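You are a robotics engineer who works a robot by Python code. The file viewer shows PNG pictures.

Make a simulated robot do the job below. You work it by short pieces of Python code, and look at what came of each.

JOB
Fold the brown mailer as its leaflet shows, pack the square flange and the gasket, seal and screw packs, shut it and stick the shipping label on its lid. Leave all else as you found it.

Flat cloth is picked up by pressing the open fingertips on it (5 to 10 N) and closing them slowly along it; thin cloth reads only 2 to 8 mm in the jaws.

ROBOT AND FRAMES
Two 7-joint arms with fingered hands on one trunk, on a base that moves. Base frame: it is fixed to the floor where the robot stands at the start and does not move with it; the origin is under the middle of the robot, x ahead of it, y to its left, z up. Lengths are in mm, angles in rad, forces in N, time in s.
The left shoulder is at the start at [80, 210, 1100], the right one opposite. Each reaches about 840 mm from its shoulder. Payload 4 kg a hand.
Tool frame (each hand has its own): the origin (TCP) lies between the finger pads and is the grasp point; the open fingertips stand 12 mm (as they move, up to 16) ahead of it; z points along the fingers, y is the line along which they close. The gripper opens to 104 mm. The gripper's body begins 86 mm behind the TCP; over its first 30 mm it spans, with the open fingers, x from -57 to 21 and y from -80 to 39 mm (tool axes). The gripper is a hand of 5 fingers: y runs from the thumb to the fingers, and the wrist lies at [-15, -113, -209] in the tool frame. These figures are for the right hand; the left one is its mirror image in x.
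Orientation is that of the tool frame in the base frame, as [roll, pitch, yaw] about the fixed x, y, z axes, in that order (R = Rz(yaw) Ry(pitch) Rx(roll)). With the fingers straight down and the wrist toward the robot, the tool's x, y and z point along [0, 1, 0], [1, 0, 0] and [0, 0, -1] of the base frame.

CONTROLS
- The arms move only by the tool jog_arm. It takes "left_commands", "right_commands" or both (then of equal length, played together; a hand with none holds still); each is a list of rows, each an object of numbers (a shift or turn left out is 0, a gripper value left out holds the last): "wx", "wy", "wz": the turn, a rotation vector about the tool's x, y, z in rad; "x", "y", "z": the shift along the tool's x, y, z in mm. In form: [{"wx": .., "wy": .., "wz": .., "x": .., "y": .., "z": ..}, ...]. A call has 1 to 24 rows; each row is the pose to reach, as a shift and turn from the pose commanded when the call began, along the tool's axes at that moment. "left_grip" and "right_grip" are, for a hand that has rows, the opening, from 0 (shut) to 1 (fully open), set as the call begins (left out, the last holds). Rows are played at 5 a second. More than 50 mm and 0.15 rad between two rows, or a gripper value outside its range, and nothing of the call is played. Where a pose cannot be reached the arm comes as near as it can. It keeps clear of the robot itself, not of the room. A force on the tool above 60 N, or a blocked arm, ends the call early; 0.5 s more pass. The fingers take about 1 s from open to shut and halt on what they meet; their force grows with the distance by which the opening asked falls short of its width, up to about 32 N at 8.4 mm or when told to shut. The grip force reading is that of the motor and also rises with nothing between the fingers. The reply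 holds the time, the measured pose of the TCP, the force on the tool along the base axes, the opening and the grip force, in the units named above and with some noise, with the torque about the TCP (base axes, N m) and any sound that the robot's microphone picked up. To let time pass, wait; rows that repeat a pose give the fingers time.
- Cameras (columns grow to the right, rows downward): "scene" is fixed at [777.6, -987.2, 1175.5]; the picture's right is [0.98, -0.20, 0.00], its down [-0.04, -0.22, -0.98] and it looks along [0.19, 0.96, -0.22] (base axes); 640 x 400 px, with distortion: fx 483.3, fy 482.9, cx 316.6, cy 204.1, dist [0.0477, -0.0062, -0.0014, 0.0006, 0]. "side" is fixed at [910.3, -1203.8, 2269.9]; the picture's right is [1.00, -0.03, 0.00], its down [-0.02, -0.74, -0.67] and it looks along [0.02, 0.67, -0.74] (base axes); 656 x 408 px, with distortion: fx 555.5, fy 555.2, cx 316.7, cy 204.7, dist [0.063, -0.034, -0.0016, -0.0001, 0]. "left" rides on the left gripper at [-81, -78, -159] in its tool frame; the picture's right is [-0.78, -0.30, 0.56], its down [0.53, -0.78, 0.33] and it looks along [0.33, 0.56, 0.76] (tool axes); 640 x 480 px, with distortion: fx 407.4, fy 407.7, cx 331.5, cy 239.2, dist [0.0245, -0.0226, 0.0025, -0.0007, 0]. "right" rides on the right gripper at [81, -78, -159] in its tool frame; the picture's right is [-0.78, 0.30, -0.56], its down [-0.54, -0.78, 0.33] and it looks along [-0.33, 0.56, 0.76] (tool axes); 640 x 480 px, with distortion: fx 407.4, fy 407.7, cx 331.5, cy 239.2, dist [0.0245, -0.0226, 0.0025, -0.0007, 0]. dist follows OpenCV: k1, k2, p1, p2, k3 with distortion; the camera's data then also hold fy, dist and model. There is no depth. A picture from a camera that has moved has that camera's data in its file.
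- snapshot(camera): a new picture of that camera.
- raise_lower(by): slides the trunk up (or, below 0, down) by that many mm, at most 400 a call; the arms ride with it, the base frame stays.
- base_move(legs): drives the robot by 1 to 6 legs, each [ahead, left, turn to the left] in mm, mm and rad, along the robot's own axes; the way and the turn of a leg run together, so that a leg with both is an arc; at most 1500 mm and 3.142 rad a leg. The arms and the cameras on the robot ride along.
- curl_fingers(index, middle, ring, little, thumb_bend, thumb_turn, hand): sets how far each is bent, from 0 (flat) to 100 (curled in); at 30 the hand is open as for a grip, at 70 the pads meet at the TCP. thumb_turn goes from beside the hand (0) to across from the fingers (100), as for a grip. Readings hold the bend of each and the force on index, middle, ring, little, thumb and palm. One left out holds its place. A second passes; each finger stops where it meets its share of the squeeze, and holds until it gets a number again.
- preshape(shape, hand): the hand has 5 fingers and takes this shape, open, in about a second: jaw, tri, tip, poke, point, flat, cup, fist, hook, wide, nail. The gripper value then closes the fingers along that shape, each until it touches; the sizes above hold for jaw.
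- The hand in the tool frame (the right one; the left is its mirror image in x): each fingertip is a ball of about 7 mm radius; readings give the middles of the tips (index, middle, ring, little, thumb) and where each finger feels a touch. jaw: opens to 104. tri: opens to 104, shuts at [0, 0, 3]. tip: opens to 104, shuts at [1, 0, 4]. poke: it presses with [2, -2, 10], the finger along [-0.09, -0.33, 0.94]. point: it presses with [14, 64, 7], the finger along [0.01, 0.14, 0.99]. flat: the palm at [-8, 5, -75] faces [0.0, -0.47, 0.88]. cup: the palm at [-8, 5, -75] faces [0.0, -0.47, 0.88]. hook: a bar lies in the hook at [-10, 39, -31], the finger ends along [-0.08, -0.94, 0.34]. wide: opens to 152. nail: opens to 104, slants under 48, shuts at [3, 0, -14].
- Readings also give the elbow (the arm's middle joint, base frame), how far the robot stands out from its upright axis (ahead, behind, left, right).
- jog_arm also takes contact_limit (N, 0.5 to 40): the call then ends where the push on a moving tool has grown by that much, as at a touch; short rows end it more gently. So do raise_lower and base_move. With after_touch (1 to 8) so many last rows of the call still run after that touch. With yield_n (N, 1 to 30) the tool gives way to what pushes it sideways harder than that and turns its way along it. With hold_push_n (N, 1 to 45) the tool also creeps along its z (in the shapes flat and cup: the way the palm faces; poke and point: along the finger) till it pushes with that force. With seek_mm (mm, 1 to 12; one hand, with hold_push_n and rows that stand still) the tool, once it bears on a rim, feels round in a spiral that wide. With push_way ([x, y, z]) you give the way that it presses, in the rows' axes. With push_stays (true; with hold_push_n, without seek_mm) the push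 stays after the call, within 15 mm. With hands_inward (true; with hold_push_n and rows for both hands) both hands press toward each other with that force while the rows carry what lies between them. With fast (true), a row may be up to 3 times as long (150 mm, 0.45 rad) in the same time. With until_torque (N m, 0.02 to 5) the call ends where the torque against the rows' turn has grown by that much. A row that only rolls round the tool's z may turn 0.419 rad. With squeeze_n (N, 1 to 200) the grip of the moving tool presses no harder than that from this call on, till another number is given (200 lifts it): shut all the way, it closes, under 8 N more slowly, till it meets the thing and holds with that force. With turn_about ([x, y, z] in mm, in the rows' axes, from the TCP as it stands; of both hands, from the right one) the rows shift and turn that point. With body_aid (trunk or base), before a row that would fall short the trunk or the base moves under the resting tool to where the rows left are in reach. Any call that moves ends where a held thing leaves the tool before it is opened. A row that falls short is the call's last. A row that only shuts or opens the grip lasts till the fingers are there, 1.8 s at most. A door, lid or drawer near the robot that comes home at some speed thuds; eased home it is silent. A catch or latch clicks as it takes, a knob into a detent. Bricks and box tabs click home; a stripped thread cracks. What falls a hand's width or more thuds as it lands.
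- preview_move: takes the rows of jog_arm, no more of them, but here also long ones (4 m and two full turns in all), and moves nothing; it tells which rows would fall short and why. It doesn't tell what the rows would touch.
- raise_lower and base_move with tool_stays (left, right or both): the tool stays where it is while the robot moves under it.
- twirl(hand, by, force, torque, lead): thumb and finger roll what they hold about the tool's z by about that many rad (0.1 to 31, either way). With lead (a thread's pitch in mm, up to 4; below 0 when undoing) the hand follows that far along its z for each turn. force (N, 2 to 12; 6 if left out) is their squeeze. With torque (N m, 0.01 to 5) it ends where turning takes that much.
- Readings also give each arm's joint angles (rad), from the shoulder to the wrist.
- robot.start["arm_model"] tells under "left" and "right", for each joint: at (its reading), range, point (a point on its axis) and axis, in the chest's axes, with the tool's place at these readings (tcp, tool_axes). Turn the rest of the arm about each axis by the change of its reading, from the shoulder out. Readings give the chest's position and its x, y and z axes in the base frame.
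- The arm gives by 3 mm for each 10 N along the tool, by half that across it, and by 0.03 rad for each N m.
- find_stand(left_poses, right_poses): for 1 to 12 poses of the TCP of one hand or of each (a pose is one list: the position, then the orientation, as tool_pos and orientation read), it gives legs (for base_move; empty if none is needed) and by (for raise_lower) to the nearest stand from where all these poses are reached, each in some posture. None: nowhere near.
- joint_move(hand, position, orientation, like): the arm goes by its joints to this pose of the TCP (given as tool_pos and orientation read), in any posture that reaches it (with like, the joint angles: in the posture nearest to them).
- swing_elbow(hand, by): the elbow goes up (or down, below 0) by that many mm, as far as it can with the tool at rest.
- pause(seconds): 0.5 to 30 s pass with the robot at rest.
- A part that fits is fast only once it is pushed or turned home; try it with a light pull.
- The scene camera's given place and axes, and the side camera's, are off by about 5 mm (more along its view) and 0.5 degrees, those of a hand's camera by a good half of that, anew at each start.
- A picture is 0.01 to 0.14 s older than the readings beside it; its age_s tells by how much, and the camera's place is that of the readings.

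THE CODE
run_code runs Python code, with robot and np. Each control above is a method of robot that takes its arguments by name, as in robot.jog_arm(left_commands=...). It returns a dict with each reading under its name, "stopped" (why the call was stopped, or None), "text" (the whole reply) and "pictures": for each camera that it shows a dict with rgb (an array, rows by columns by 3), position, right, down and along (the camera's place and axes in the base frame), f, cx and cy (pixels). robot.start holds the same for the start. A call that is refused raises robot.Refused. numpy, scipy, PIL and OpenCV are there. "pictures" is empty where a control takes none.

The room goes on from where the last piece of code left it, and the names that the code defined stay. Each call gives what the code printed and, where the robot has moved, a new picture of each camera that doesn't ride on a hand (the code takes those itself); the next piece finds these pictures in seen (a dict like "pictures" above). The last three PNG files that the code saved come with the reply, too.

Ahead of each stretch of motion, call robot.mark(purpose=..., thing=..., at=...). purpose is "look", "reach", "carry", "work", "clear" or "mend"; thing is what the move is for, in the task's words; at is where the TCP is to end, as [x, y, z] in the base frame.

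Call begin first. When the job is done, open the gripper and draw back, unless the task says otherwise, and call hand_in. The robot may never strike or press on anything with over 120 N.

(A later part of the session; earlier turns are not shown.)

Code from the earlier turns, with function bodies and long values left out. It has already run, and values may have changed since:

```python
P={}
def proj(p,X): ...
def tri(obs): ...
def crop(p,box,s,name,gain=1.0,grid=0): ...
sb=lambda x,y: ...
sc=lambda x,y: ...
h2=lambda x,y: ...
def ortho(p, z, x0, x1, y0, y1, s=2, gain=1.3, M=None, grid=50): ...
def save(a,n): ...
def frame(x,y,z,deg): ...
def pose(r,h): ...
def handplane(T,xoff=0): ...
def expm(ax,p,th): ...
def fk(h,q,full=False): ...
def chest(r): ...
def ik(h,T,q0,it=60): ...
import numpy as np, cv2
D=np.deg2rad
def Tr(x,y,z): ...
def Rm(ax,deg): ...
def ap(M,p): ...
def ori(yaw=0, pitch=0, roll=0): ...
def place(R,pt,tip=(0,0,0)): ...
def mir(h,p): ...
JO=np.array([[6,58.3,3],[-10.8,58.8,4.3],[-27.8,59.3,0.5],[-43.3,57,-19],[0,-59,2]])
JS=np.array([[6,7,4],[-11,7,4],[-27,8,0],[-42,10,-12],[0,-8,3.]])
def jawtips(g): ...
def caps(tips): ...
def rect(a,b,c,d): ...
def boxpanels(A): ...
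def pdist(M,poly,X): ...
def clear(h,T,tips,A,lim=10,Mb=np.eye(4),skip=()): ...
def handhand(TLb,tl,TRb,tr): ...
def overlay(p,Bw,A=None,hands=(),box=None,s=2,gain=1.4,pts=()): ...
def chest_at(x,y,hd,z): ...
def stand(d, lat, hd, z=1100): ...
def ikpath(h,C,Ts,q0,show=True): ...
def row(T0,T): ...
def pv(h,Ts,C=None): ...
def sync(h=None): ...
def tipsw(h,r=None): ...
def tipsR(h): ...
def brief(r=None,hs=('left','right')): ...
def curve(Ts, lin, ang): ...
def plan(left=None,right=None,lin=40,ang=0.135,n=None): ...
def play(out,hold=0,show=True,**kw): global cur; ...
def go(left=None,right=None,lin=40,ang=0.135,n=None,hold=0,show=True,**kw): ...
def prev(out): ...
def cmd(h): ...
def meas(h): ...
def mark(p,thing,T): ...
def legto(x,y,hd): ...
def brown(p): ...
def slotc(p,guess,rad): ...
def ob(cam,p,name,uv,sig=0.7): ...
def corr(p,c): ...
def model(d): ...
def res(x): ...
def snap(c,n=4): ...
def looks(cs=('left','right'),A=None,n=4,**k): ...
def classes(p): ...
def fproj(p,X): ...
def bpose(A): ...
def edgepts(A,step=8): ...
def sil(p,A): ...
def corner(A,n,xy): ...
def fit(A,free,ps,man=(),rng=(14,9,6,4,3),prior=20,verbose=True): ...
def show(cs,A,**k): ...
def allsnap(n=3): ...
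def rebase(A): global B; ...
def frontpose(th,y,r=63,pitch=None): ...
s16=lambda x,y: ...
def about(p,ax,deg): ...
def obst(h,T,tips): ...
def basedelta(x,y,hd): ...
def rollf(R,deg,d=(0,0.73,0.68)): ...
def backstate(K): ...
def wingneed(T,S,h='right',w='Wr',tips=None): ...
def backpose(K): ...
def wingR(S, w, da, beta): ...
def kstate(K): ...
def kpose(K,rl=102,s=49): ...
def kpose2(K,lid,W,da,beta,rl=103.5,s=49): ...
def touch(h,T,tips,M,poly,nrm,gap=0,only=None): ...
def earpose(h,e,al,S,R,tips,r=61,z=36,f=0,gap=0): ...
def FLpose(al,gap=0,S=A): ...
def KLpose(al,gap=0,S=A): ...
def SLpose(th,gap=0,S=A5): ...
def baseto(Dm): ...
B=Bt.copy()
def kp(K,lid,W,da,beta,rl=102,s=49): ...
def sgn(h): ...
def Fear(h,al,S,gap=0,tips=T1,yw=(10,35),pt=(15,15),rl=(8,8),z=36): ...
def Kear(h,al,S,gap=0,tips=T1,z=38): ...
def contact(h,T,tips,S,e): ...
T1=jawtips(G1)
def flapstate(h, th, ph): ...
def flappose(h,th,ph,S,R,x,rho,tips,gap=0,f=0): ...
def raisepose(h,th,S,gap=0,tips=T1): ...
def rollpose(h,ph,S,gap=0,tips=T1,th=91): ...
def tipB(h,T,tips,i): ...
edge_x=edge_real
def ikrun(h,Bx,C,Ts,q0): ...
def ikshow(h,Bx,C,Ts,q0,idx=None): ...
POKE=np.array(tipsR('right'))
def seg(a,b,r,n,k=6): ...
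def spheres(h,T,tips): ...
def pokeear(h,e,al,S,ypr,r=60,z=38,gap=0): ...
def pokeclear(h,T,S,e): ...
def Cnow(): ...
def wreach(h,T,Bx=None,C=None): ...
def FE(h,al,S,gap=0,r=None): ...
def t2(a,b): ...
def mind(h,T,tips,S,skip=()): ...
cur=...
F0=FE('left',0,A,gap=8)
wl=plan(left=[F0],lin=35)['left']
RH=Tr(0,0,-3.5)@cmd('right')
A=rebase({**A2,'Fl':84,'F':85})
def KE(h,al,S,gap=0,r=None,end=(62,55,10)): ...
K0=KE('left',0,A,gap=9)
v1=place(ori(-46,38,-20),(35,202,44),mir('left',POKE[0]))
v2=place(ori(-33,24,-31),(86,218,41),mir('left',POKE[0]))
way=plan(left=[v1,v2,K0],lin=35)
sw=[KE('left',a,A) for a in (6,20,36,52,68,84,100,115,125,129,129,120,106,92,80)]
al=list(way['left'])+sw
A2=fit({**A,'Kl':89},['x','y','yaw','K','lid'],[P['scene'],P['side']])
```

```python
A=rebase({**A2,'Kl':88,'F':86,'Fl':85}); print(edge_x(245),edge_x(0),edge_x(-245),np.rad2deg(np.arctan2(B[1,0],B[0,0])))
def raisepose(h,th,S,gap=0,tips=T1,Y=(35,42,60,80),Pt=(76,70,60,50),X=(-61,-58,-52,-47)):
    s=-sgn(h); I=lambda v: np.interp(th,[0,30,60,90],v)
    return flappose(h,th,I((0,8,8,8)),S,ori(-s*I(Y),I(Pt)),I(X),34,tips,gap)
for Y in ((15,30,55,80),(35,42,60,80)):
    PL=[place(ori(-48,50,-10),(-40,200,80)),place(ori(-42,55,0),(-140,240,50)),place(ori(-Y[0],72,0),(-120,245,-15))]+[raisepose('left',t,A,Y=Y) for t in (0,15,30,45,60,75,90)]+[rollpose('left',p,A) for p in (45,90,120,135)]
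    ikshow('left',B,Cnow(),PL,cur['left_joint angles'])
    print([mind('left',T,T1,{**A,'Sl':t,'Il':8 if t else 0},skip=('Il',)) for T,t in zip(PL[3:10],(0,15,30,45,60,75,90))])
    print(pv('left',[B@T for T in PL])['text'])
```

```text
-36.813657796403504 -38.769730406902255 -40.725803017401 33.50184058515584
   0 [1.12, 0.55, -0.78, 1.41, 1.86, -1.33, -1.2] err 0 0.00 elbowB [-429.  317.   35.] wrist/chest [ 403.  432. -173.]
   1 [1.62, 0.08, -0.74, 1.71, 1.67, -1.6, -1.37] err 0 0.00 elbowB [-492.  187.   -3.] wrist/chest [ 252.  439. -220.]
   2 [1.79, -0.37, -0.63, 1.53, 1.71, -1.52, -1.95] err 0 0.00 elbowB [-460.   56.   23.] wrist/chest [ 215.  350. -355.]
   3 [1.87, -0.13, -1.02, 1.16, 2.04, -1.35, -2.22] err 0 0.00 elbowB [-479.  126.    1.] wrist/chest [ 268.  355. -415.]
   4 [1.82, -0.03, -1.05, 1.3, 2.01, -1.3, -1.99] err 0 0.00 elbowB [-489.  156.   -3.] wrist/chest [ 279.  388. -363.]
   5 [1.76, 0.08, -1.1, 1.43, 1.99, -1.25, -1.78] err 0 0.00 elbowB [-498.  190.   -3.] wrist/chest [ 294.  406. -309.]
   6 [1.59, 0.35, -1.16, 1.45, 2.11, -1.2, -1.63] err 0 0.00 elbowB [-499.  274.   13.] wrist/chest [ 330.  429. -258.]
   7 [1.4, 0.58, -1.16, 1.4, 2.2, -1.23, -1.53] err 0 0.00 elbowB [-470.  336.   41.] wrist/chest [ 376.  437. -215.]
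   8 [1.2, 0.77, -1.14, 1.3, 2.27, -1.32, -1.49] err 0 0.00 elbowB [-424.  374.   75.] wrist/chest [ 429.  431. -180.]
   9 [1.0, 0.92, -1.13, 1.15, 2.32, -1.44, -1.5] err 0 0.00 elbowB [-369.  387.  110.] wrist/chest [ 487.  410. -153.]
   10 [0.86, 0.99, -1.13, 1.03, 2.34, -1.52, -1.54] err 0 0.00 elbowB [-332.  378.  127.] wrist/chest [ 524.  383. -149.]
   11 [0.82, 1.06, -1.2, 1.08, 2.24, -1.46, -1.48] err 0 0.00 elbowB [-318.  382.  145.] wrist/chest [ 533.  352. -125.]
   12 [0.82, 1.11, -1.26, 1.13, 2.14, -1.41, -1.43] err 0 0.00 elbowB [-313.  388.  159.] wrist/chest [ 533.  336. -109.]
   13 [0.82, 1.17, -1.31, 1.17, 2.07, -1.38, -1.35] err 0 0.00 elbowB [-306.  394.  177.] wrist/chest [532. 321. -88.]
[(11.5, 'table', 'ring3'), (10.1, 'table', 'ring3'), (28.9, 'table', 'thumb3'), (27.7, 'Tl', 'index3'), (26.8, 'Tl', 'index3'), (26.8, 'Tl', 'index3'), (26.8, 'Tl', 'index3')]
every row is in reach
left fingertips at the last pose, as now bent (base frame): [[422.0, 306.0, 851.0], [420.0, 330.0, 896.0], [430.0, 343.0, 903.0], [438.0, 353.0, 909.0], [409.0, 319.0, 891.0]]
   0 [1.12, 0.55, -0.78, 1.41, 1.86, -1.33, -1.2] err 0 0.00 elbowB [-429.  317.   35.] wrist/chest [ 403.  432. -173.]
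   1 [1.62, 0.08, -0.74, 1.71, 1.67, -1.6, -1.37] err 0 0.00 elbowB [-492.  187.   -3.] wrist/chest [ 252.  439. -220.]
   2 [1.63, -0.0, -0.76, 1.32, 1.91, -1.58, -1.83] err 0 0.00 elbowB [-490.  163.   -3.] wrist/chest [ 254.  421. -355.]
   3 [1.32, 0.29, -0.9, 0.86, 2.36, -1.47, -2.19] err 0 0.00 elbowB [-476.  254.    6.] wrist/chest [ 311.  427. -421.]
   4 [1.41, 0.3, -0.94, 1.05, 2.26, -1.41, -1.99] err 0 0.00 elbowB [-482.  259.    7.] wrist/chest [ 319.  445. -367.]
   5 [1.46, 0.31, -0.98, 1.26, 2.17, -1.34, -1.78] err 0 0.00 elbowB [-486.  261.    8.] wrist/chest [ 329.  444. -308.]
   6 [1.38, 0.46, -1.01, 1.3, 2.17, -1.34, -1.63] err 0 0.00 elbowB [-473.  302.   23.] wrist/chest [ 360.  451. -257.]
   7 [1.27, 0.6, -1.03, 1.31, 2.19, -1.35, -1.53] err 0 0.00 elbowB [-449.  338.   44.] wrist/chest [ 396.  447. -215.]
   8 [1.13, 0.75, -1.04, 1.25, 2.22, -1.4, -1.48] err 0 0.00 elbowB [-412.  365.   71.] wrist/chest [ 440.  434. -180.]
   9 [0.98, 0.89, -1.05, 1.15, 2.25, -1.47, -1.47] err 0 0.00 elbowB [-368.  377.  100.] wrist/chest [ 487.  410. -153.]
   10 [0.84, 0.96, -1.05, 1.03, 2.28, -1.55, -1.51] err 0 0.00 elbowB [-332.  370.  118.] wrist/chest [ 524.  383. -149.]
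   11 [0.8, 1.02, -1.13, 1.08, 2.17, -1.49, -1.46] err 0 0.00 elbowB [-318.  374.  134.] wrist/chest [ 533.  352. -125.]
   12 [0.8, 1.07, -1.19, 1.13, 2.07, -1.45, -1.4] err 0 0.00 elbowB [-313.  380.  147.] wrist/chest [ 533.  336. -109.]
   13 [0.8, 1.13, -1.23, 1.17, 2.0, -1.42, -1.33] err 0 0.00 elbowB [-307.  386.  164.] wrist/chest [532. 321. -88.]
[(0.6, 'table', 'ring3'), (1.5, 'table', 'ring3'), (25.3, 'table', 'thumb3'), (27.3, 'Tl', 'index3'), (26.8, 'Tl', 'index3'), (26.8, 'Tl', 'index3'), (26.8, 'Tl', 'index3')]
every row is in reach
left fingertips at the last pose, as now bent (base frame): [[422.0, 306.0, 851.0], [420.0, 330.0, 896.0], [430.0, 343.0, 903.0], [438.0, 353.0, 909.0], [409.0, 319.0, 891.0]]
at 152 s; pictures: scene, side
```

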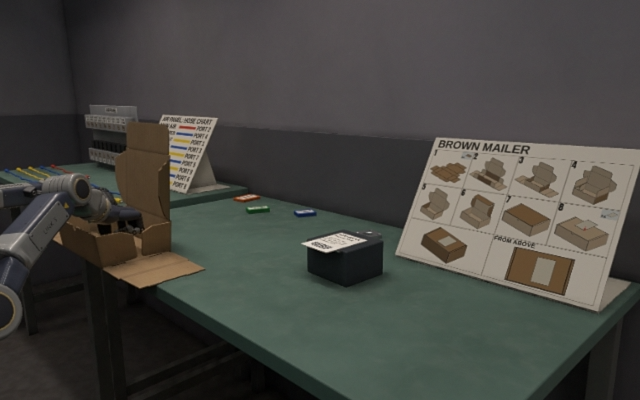

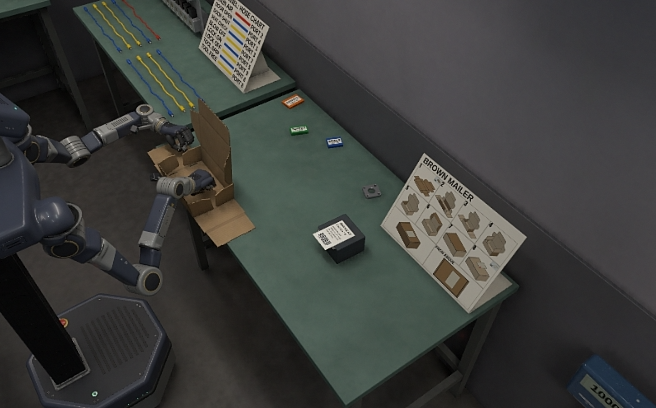

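```python
Rup=place(ori(33,2,0),(3,-42,30))
Lw=[place(ori(-48,48,-12),(-15,195,68)),place(ori(-35,58,0),(-150,240,45))]
wl=plan(left=Lw,lin=42)['left']; wr=plan(right=[place(ori(29,13,0),(9,-36,22)),Rup],n=len(wl))['right']
print([mind('left',T,POKE,A)[0] for T in wl],mind('left',wl[-1],JO,A),mind('right',Rup,JO,A),[mind('right',T,POKE,A,skip=('base',))[0] for T in wr])
mark('reach','left side wall of the mailer',wl[-1])
play({'left':wl,'right':wr})
if cur['stopped'] is None:
    cur=robot.preshape(shape='jaw',hand='right'); cur=robot.preshape(shape='jaw',hand='left'); brief()
allsnap(3)
A2=fit(A,['x','y','yaw','K','lid'],[P['scene'],P['side']])
show(['side','left'],A2)
```

```text
[35.9, 52.4, 59.2, 56.9, 59.3, 78.4] (91.4, 'Il', 'thumb3') (0.1, 'K', 'little3') [8.9, 15.2, 18.0, 20.0, 21.2, 21.6]
t 154.0 stopped: None []
  left tcp [-149.5  241.6   43.1] ypr [-34.7  57.7  -0.4] cmd-meas [-0.5 -1.6  1.9] F [-0.6 -0.1 -1.1] w 0.0 ff [0.0, 0.0, 0.1, 0.0, 0.0, 0.0]
    tips [[-148.0, 238.6, 42.0], [-178.5, 273.2, 64.9], [-176.2, 291.5, 66.0], [-175.2, 304.0, 68.6], [-183.0, 256.9, 63.0]] elbow [-489.  134.   -0.] q [1.61, -0.09, -0.58, 1.78, 1.61, -1.64, -1.43]
  right tcp [  2.1 -43.   29.5] ypr [33.1  2.1 -0.3] cmd-meas [0.9 1.  0.5] F [ 0.2 -0.2  0.1] w 0.3 ff [0.0, 0.0, 0.0, 0.1, 0.0, 0.1]
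    tips [[0.8, -41.3, 26.8], [1.8, -54.0, 76.1], [7.8, -68.8, 85.0], [14.2, -80.4, 91.4], [-5.4, -40.6, 70.5]] elbow [-276. -295.   76.] q [0.22, 0.78, -0.77, 1.54, 0.5, -1.4, 0.12]
  note: ["left joints allow a turn about the tool's z of: [2.443, -2.269]", "right joints allow a turn about the tool's z of: [2.618, -2.094]"]
t 156.2 stopped: None []
  left tcp [-149.5  241.6   43. ] ypr [-34.7  57.7  -0.4] cmd-meas [-0.5 -1.6  2. ] F [ 0.6 -0.3  0.5] w 95.3 ff [0.1, 0.1, 0.0, 0.1, 0.0, 0.1]
    tips [[-124.7, 218.2, 89.7], [-116.5, 232.9, 84.9], [-108.7, 247.3, 88.7], [-113.8, 270.2, 90.5], [-172.9, 258.6, -5.9]] elbow [-489.  134.   -0.] q [1.6, -0.09, -0.58, 1.78, 1.61, -1.64, -1.43]
  right tcp [  1.9 -42.9  29.5] ypr [33.   2.  -0.3] cmd-meas [1.1 0.9 0.5] F [ 0.2 -0.4  0.2] w 97.2 ff [0.0, 0.0, 0.0, 0.3, 0.0, 0.0]
    tips [[48.2, -6.1, 28.3], [56.9, -19.6, 27.0], [66.0, -33.2, 31.7], [72.4, -48.5, 50.7], [-48.2, -75.6, 26.1]] elbow [-276. -295.   76.] q [0.22, 0.78, -0.77, 1.54, 0.5, -1.4, 0.12]
fit {'x': '-0.5(0.4)', 'y': '-0.1(0.5)', 'yaw': '0.5(0.1)', 'K': '85.9(0.4)', 'lid': '-1.1(0.5)'} n [80, 180] med 0.56
at 164 s; pictures: scene, side, a.png, b.png
```

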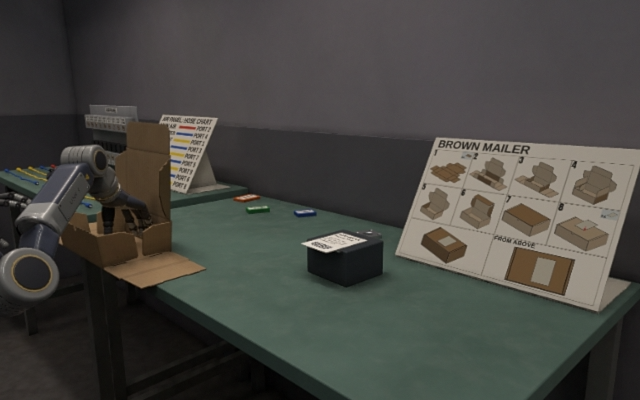

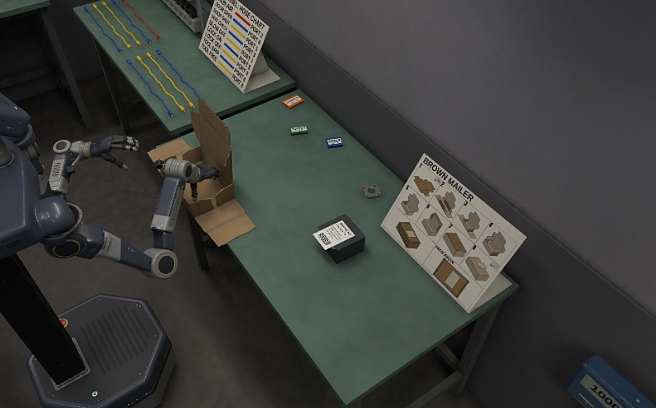

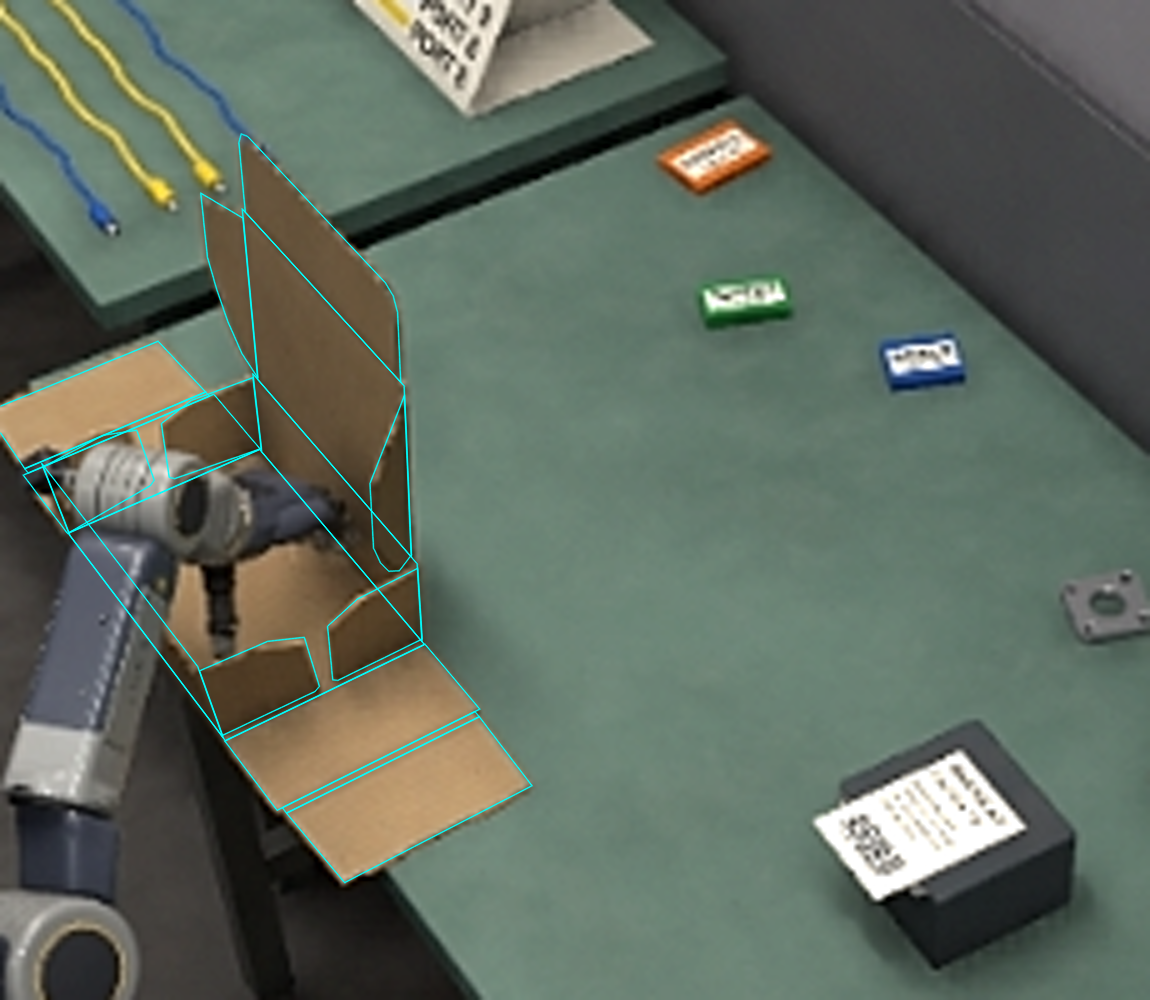

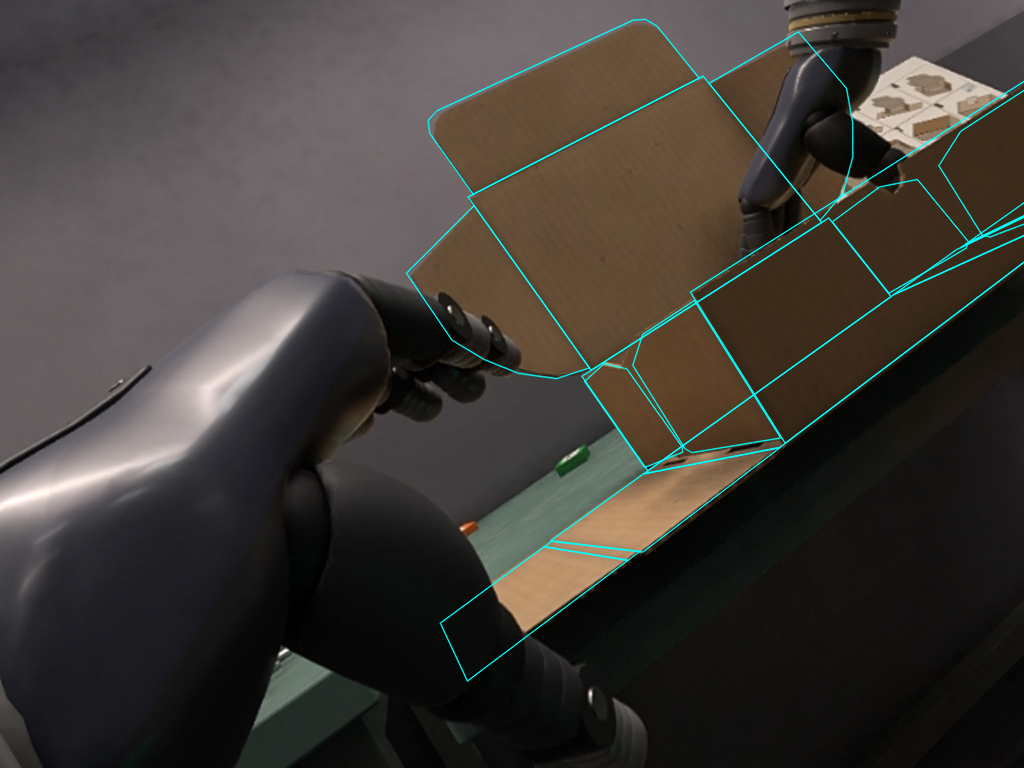

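```python
A=rebase({**A2,'F':85})
YY=(20,32,55,80); PP=(78,71,60,50); XX=(-60,-58,-52,-47)
S0=raisepose('left',0,A,gap=7,Y=YY,Pt=PP,X=XX)
pre=Tr(-38,6,-2)@S0
wl=plan(left=[place(ori(-27,70,0),(-135,244,-8)),pre,S0],lin=22,n=9)['left']
print([mind('left',T,T1,A) for T in wl]); print([tipB('left',S0,T1,i) for i in range(5)])
Rh=place(ori(30,1,0),(4,-42,3.5))
c0=cmd('right'); wr=[c0]*3+[Tr(0,0,z)@Rh for z in (22,17,12,7,3,0)]
prev({'left':wl,'right':wr})
mark('reach','left side wall of the mailer',wl[-1])
play({'left':wl,'right':wr},left_grip=0.44,right_grip=0.0)
print(np.array(tipsR('left')).round(1),T1)
allsnap(3)
A2=fit(A,['x','y','yaw','K','lid'],[P['scene'],P['side']])
show(['side','left'],A2)
```

```text
[(61.5, 'Il', 'ring3'), (48.1, 'Il', 'ring3'), (36.7, 'Il', 'ring3'), (27.2, 'Il', 'ring3'), (26.8, 'Il', 'ring3'), (32.1, 'Il', 'ring3'), (28.8, 'Il', 'ring2'), (18.4, 'Il', 'ring2'), (7.0, 'Il', 'middle2')]
[array([-60. , 243. , -39.3]), array([-53.6, 258.7, -39.2]), array([-51.5, 275.4, -37.6]), array([-60.3, 294.8, -34.4]), array([-70.6, 253.2, -97.8])]
preview (9 rows): ['every row is in reach']
t 168.5 stopped: None []
  left tcp [-66.1 252.4 -69. ] ypr [-19.8  77.7  -0.5] cmd-meas [-0.8 -0.5  1.5] F [0.2 1.2 0. ] w 46.3 ff [0.0, 0.1, 0.1, 0.0, 0.0, 0.1]
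    tips [[-58.5, 242.8, -40.5], [-51.9, 259.9, -40.6], [-50.7, 275.2, -38.3], [-55.4, 294.4, -34.1], [-69.9, 254.2, -99.6]] elbow [-488.  180.   -1.] q [1.4, 0.04, -0.76, 1.02, 2.26, -1.36, -2.29]
  right tcp [  3.4 -41.3  13.6] ypr [30.   0.8  0.1] cmd-meas [  0.6  -0.7 -10.1] F [-1.7 -0.3 19.6] w 40.5 ff [1.0, 0.0, 0.0, 0.0, 18.0, 0.0]
    tips [[18.8, -25.2, 9.6], [28.8, -39.0, 10.2], [40.3, -52.6, 14.3], [61.7, -56.9, 27.2], [-25.9, -57.9, 9.9]] elbow [-282. -288.   69.] q [0.2, 0.77, -0.78, 1.5, 0.46, -1.38, 0.16]
  note: ["left joints allow a turn about the tool's z of: [1.222, -1.571]", "right joints allow a turn about the tool's z of: [2.443, -1.92]"]
[[  6.4  30.1   4.2]
 [-11.9  30.1   4.4]
 [-26.7  31.5  -0.1]
 [-43.   33.2 -11.8]
 [ -0.4 -30.8   2.5]] [[  6.   29.6   3.6]
 [-10.9  29.8   4.1]
 [-27.4  30.6   0.2]
 [-42.6  30.7 -15.1]
 [  0.  -30.4   2.6]]
fit {'x': '-0.0(0.4)', 'y': '0.0(0.5)', 'yaw': '0.0(0.1)', 'K': '86.0(0.4)', 'lid': '-1.1(0.6)'} n [80, 181] med 0.58
at 169 s; pictures: scene, side, a.png, b.png
```

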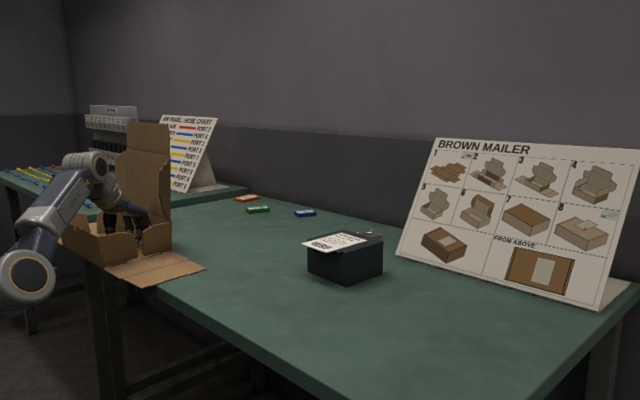

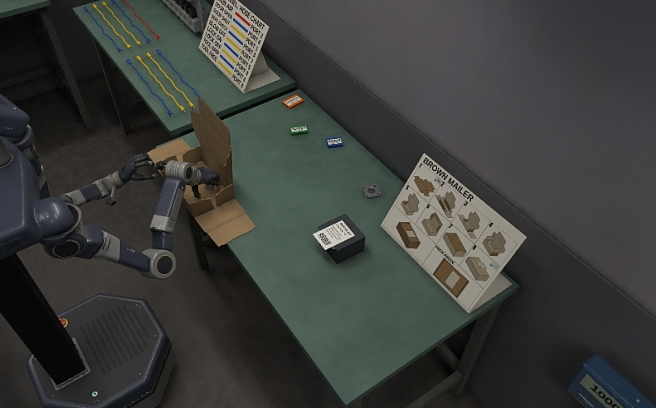

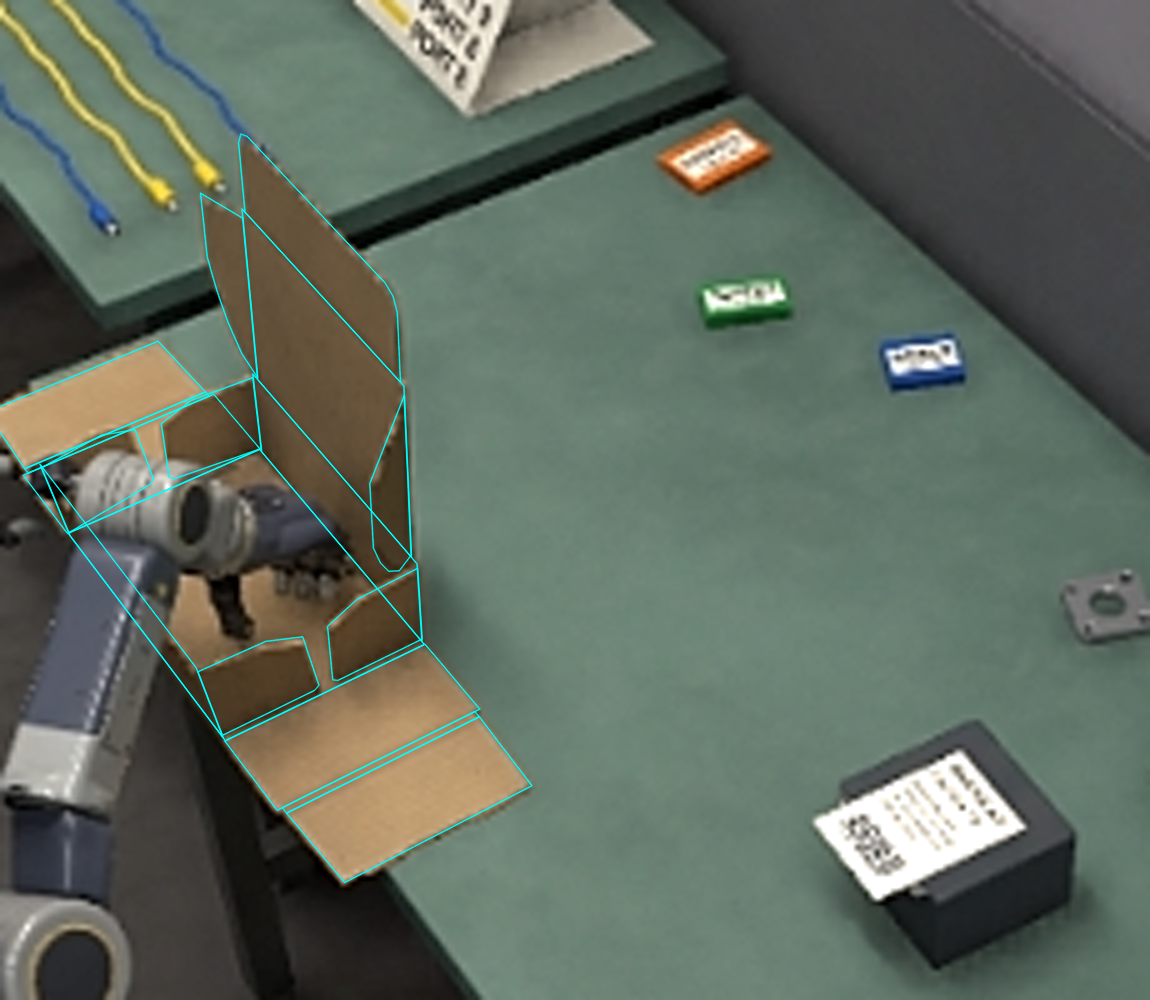

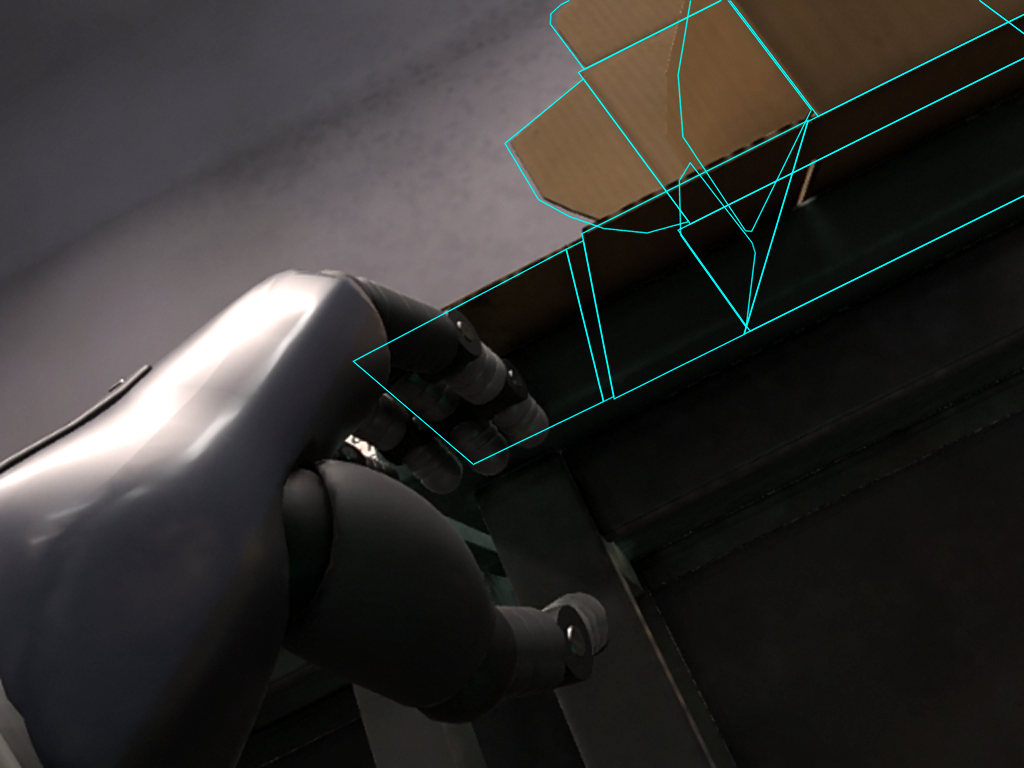

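```python
A=rebase(A2)
ths=(0,6,14,23,32,41,50,59,68,76,83,89)
wl=[raisepose('left',t,A,Y=YY,Pt=PP,X=XX) for t in ths]+[rollpose('left',22,A,th=90)]
print([mind('left',T,T1,{**A,'Sl':t,'Il':8 if t else 0},skip=('Il',))[0] for T,t in zip(wl,ths)])
th_=np.array([-26,-58,9.9]); Rh=about(th_,[-np.sin(D(30)),np.cos(D(30)),0],3)@cmd('right'); print((Rh@np.array([0,22,4,1]))[:3]-(cmd('right')@np.array([0,22,4,1]))[:3])
prev({'left':wl})
mark('work','left side wall of the mailer',wl[-1])
play({'left':wl,'right':[Rh]*len(wl)})
allsnap(3)
A2=fit({**A,'Sl':90,'Il':22},['x','y','yaw','K','lid'],[P['scene'],P['side']])
show(['scene','side','left'],A2)
```

```text
[10.8, 9.1, 9.4, 28.8, 29.0, 28.0, 27.1, 26.8, 26.8, 26.8, 26.8, 26.8]
[-0.5 -0.3 -2.9]
preview (13 rows): ['every row is in reach']
t 171.5 stopped: None []
  left tcp [-45.3 145.4  96.7] ypr [-83.1  49.5  -0.1] cmd-meas [ 2.3 -3.3  0.1] F [0.8 2.1 0.2] w 45.2 ff [1.4, 0.0, 0.0, 0.1, 0.0, 0.1]
    tips [[-48.9, 122.1, 116.9], [-30.7, 124.1, 116.7], [-16.3, 128.4, 120.7], [-1.0, 138.1, 129.6], [-47.0, 163.4, 71.6]] elbow [-354.  359.   87.] q [0.88, 0.84, -0.88, 1.13, 2.13, -1.57, -1.43]
  right tcp [  2.8 -41.1  10. ] ypr [30.1 -1.9 -0. ] cmd-meas [ 0.9 -1.1 -8.3] F [-6.3 -2.5 18.1] w 1.1 ff [0.0, 0.0, 0.1, 0.1, 27.4, 0.0]
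    tips [[-6.2, -40.7, 9.4], [4.4, -52.3, 9.8], [18.4, -63.4, 9.4], [59.3, -57.2, 21.4], [-8.1, -50.5, 9.1]] elbow [-276. -287.   78.] q [0.18, 0.79, -0.77, 1.47, 0.48, -1.42, 0.17]
  note: ["left joints allow a turn about the tool's z of: [1.571, -4.189]", "right joints allow a turn about the tool's z of: [1.571, -1.92]"]
fit {'x': '0.6(0.6)', 'y': '-1.3(0.6)', 'yaw': '0.8(0.1)', 'K': '87.2(0.5)', 'lid': '-2.2(0.6)'} n [71, 154] med 0.29
at 172 s; pictures: scene, side, a.png, b.png, c.png
```

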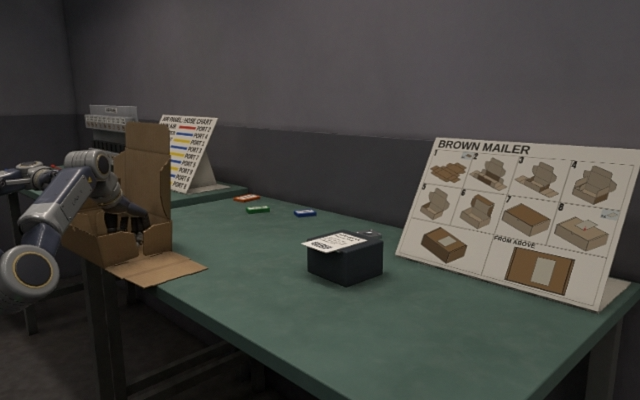

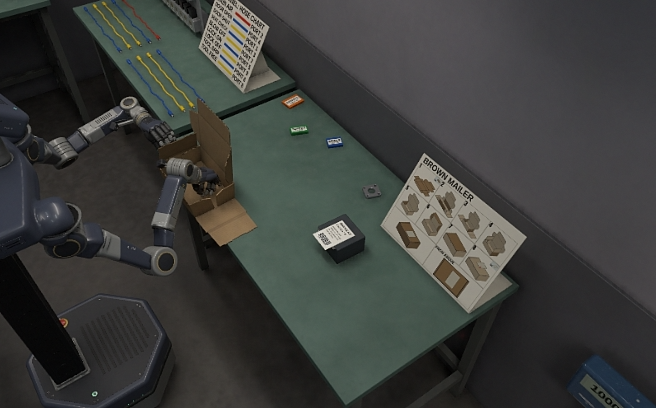

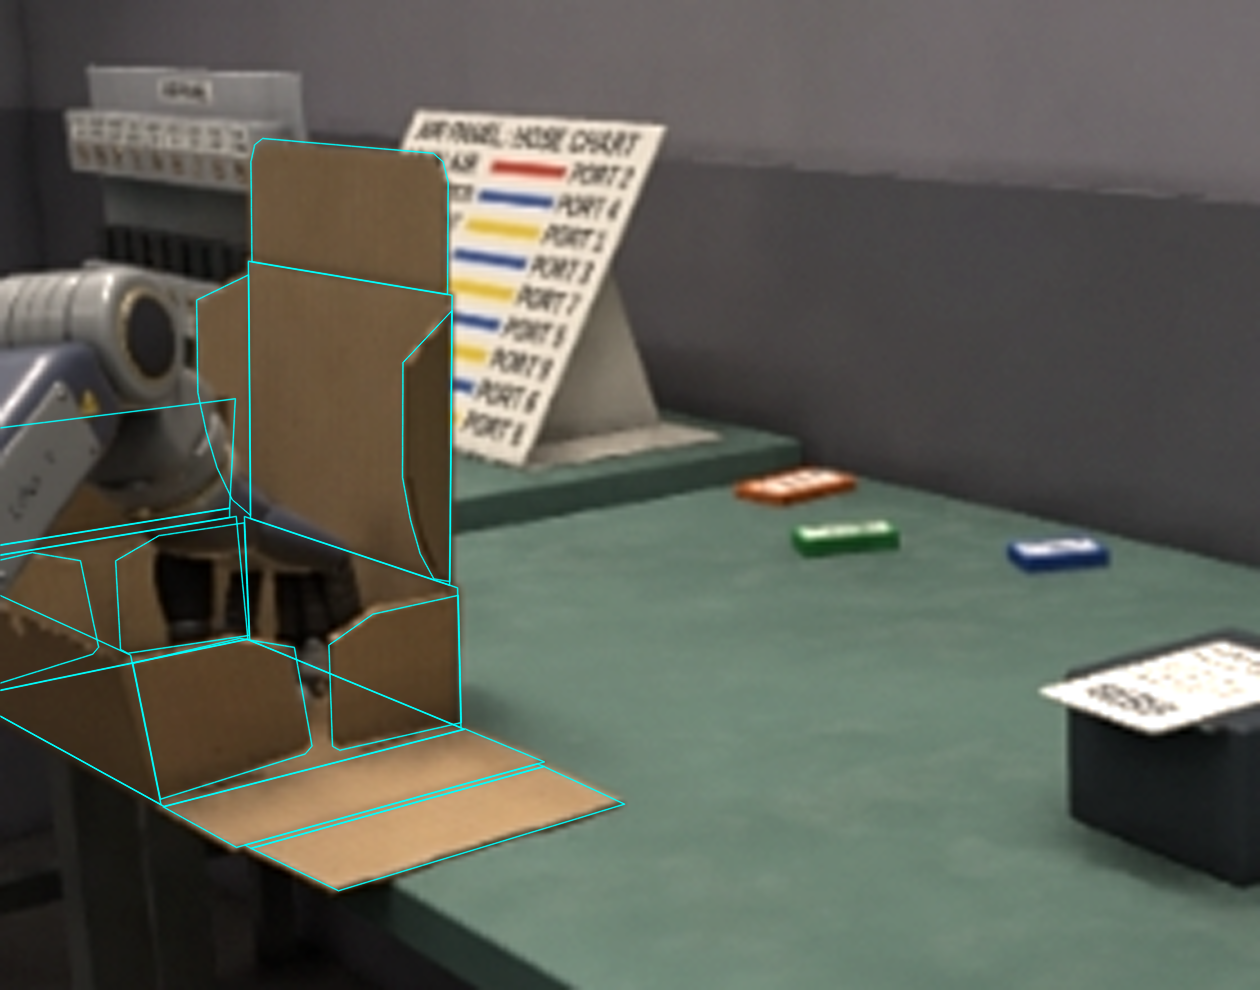

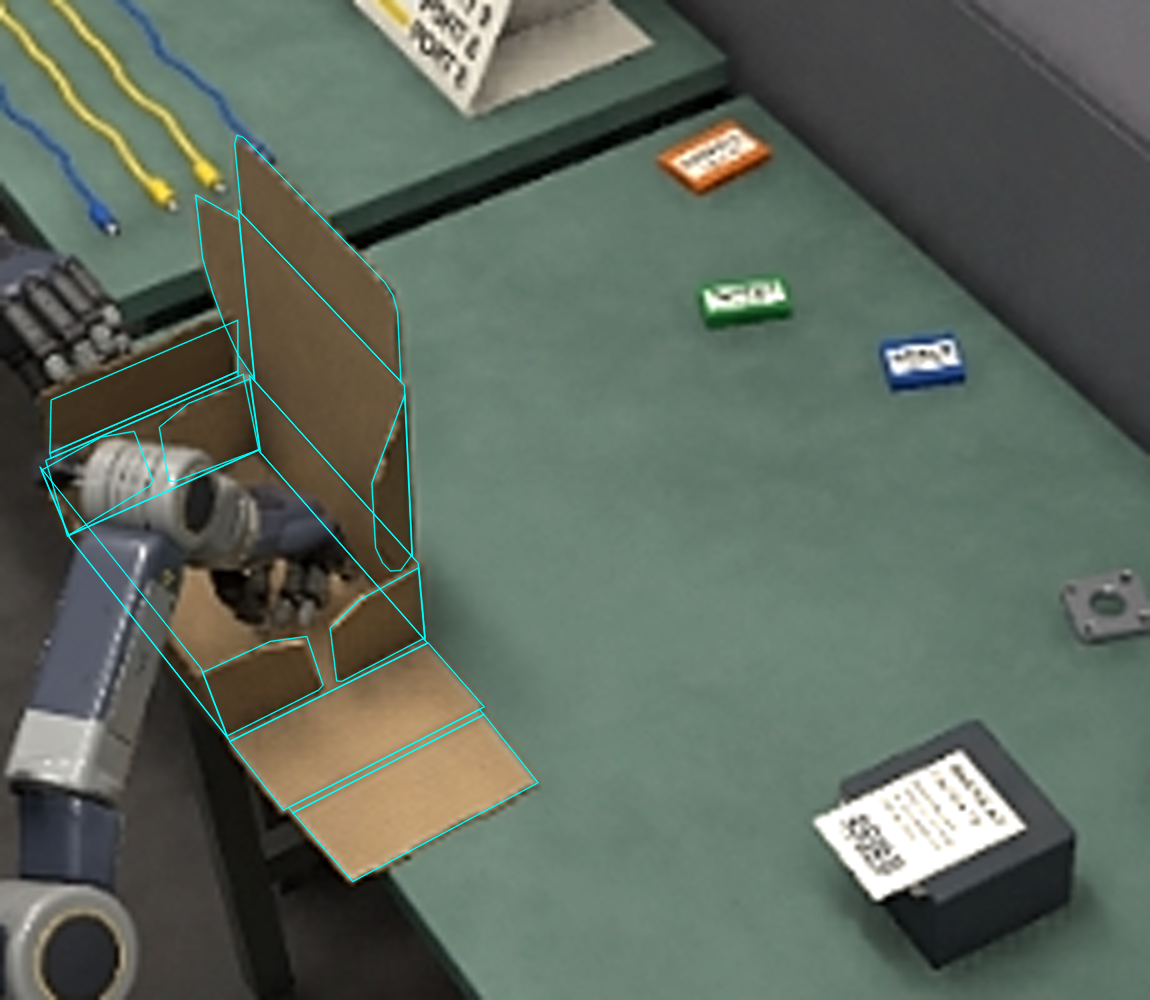

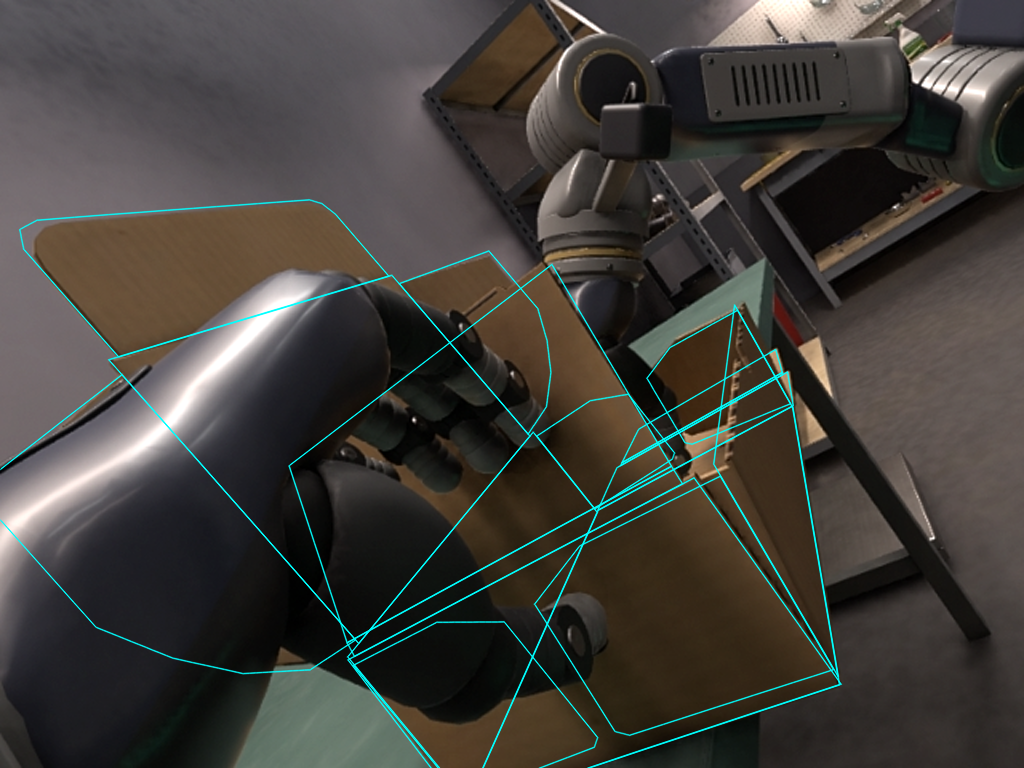

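```python
A=rebase({**A2,'F':83})
phs=(34,47,60,73,86,98,109,120)
wl=[rollpose('left',p,A) for p in phs]
print([(mind('left',T,T1,{**A,'Sl':91,'Il':p},skip=('Il',)),handhand(T,T1,meas('right'),JS)[0]) for T,p in zip(wl,phs)])
mark('work','left inner wall of the mailer',wl[-1])
play({'left':wl})
allsnap(3)
A2=fit({**A,'Sl':88,'Il':115},['x','y','yaw','K','lid'],[P['scene'],P['side']])
show(['side','right','left'],A2)
```

```text
[((14.5, 'Fl', 'thumb3'), 113.7), ((7.2, 'Fl', 'thumb3'), 105.9), ((2.6, 'Fl', 'thumb3'), 98.0), ((-0.9, 'Fl', 'thumb3'), 91.4), ((-2.9, 'Fl', 'thumb3'), 86.7), ((-3.0, 'Fl', 'thumb3'), 84.6), ((-1.6, 'Fl', 'thumb3'), 82.8), ((1.1, 'Fl', 'thumb3'), 82.3)]
t 173.6 stopped: None []
  left tcp [-39.4 112.   57.7] ypr [-90.4  28.3   0.3] cmd-meas [ 0.4 -0.8 -1.5] F [-0.6  0.3  5. ] w 45.9 ff [1.3, 2.5, 0.0, 0.0, 0.1, 0.1]
    tips [[-45.9, 83.5, 68.3], [-28.0, 82.3, 68.4], [-12.9, 84.2, 72.8], [3.4, 88.2, 84.0], [-38.8, 137.9, 40.9]] elbow [-313.  374.  119.] q [0.78, 0.97, -1.02, 1.18, 1.91, -1.51, -1.34]
  right tcp [ -0.1 -39.8  10. ] ypr [29.2 -1.9  0. ] cmd-meas [ 2.6 -1.2 -8.3] F [-6.1 -0.6 19.3] w 0.9 ff [0.0, 0.1, 0.0, 0.1, 28.7, 0.1]
    tips [[-9.2, -39.2, 9.4], [2.8, -49.9, 9.0], [15.1, -62.3, 9.4], [56.1, -56.6, 21.4], [-10.9, -47.7, 9.5]] elbow [-281. -282.   77.] q [0.18, 0.8, -0.77, 1.47, 0.48, -1.42, 0.17]
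  note: ["left joints allow a turn about the tool's z of: [1.745, -4.014]"]
fit {'x': '0.1(0.6)', 'y': '-0.7(0.4)', 'yaw': '-0.1(0.1)', 'K': '87.4(0.5)', 'lid': '-2.4(0.6)'} n [71, 190] med 0.52
at 174 s; pictures: scene, side, a.png, b.png, c.png
```

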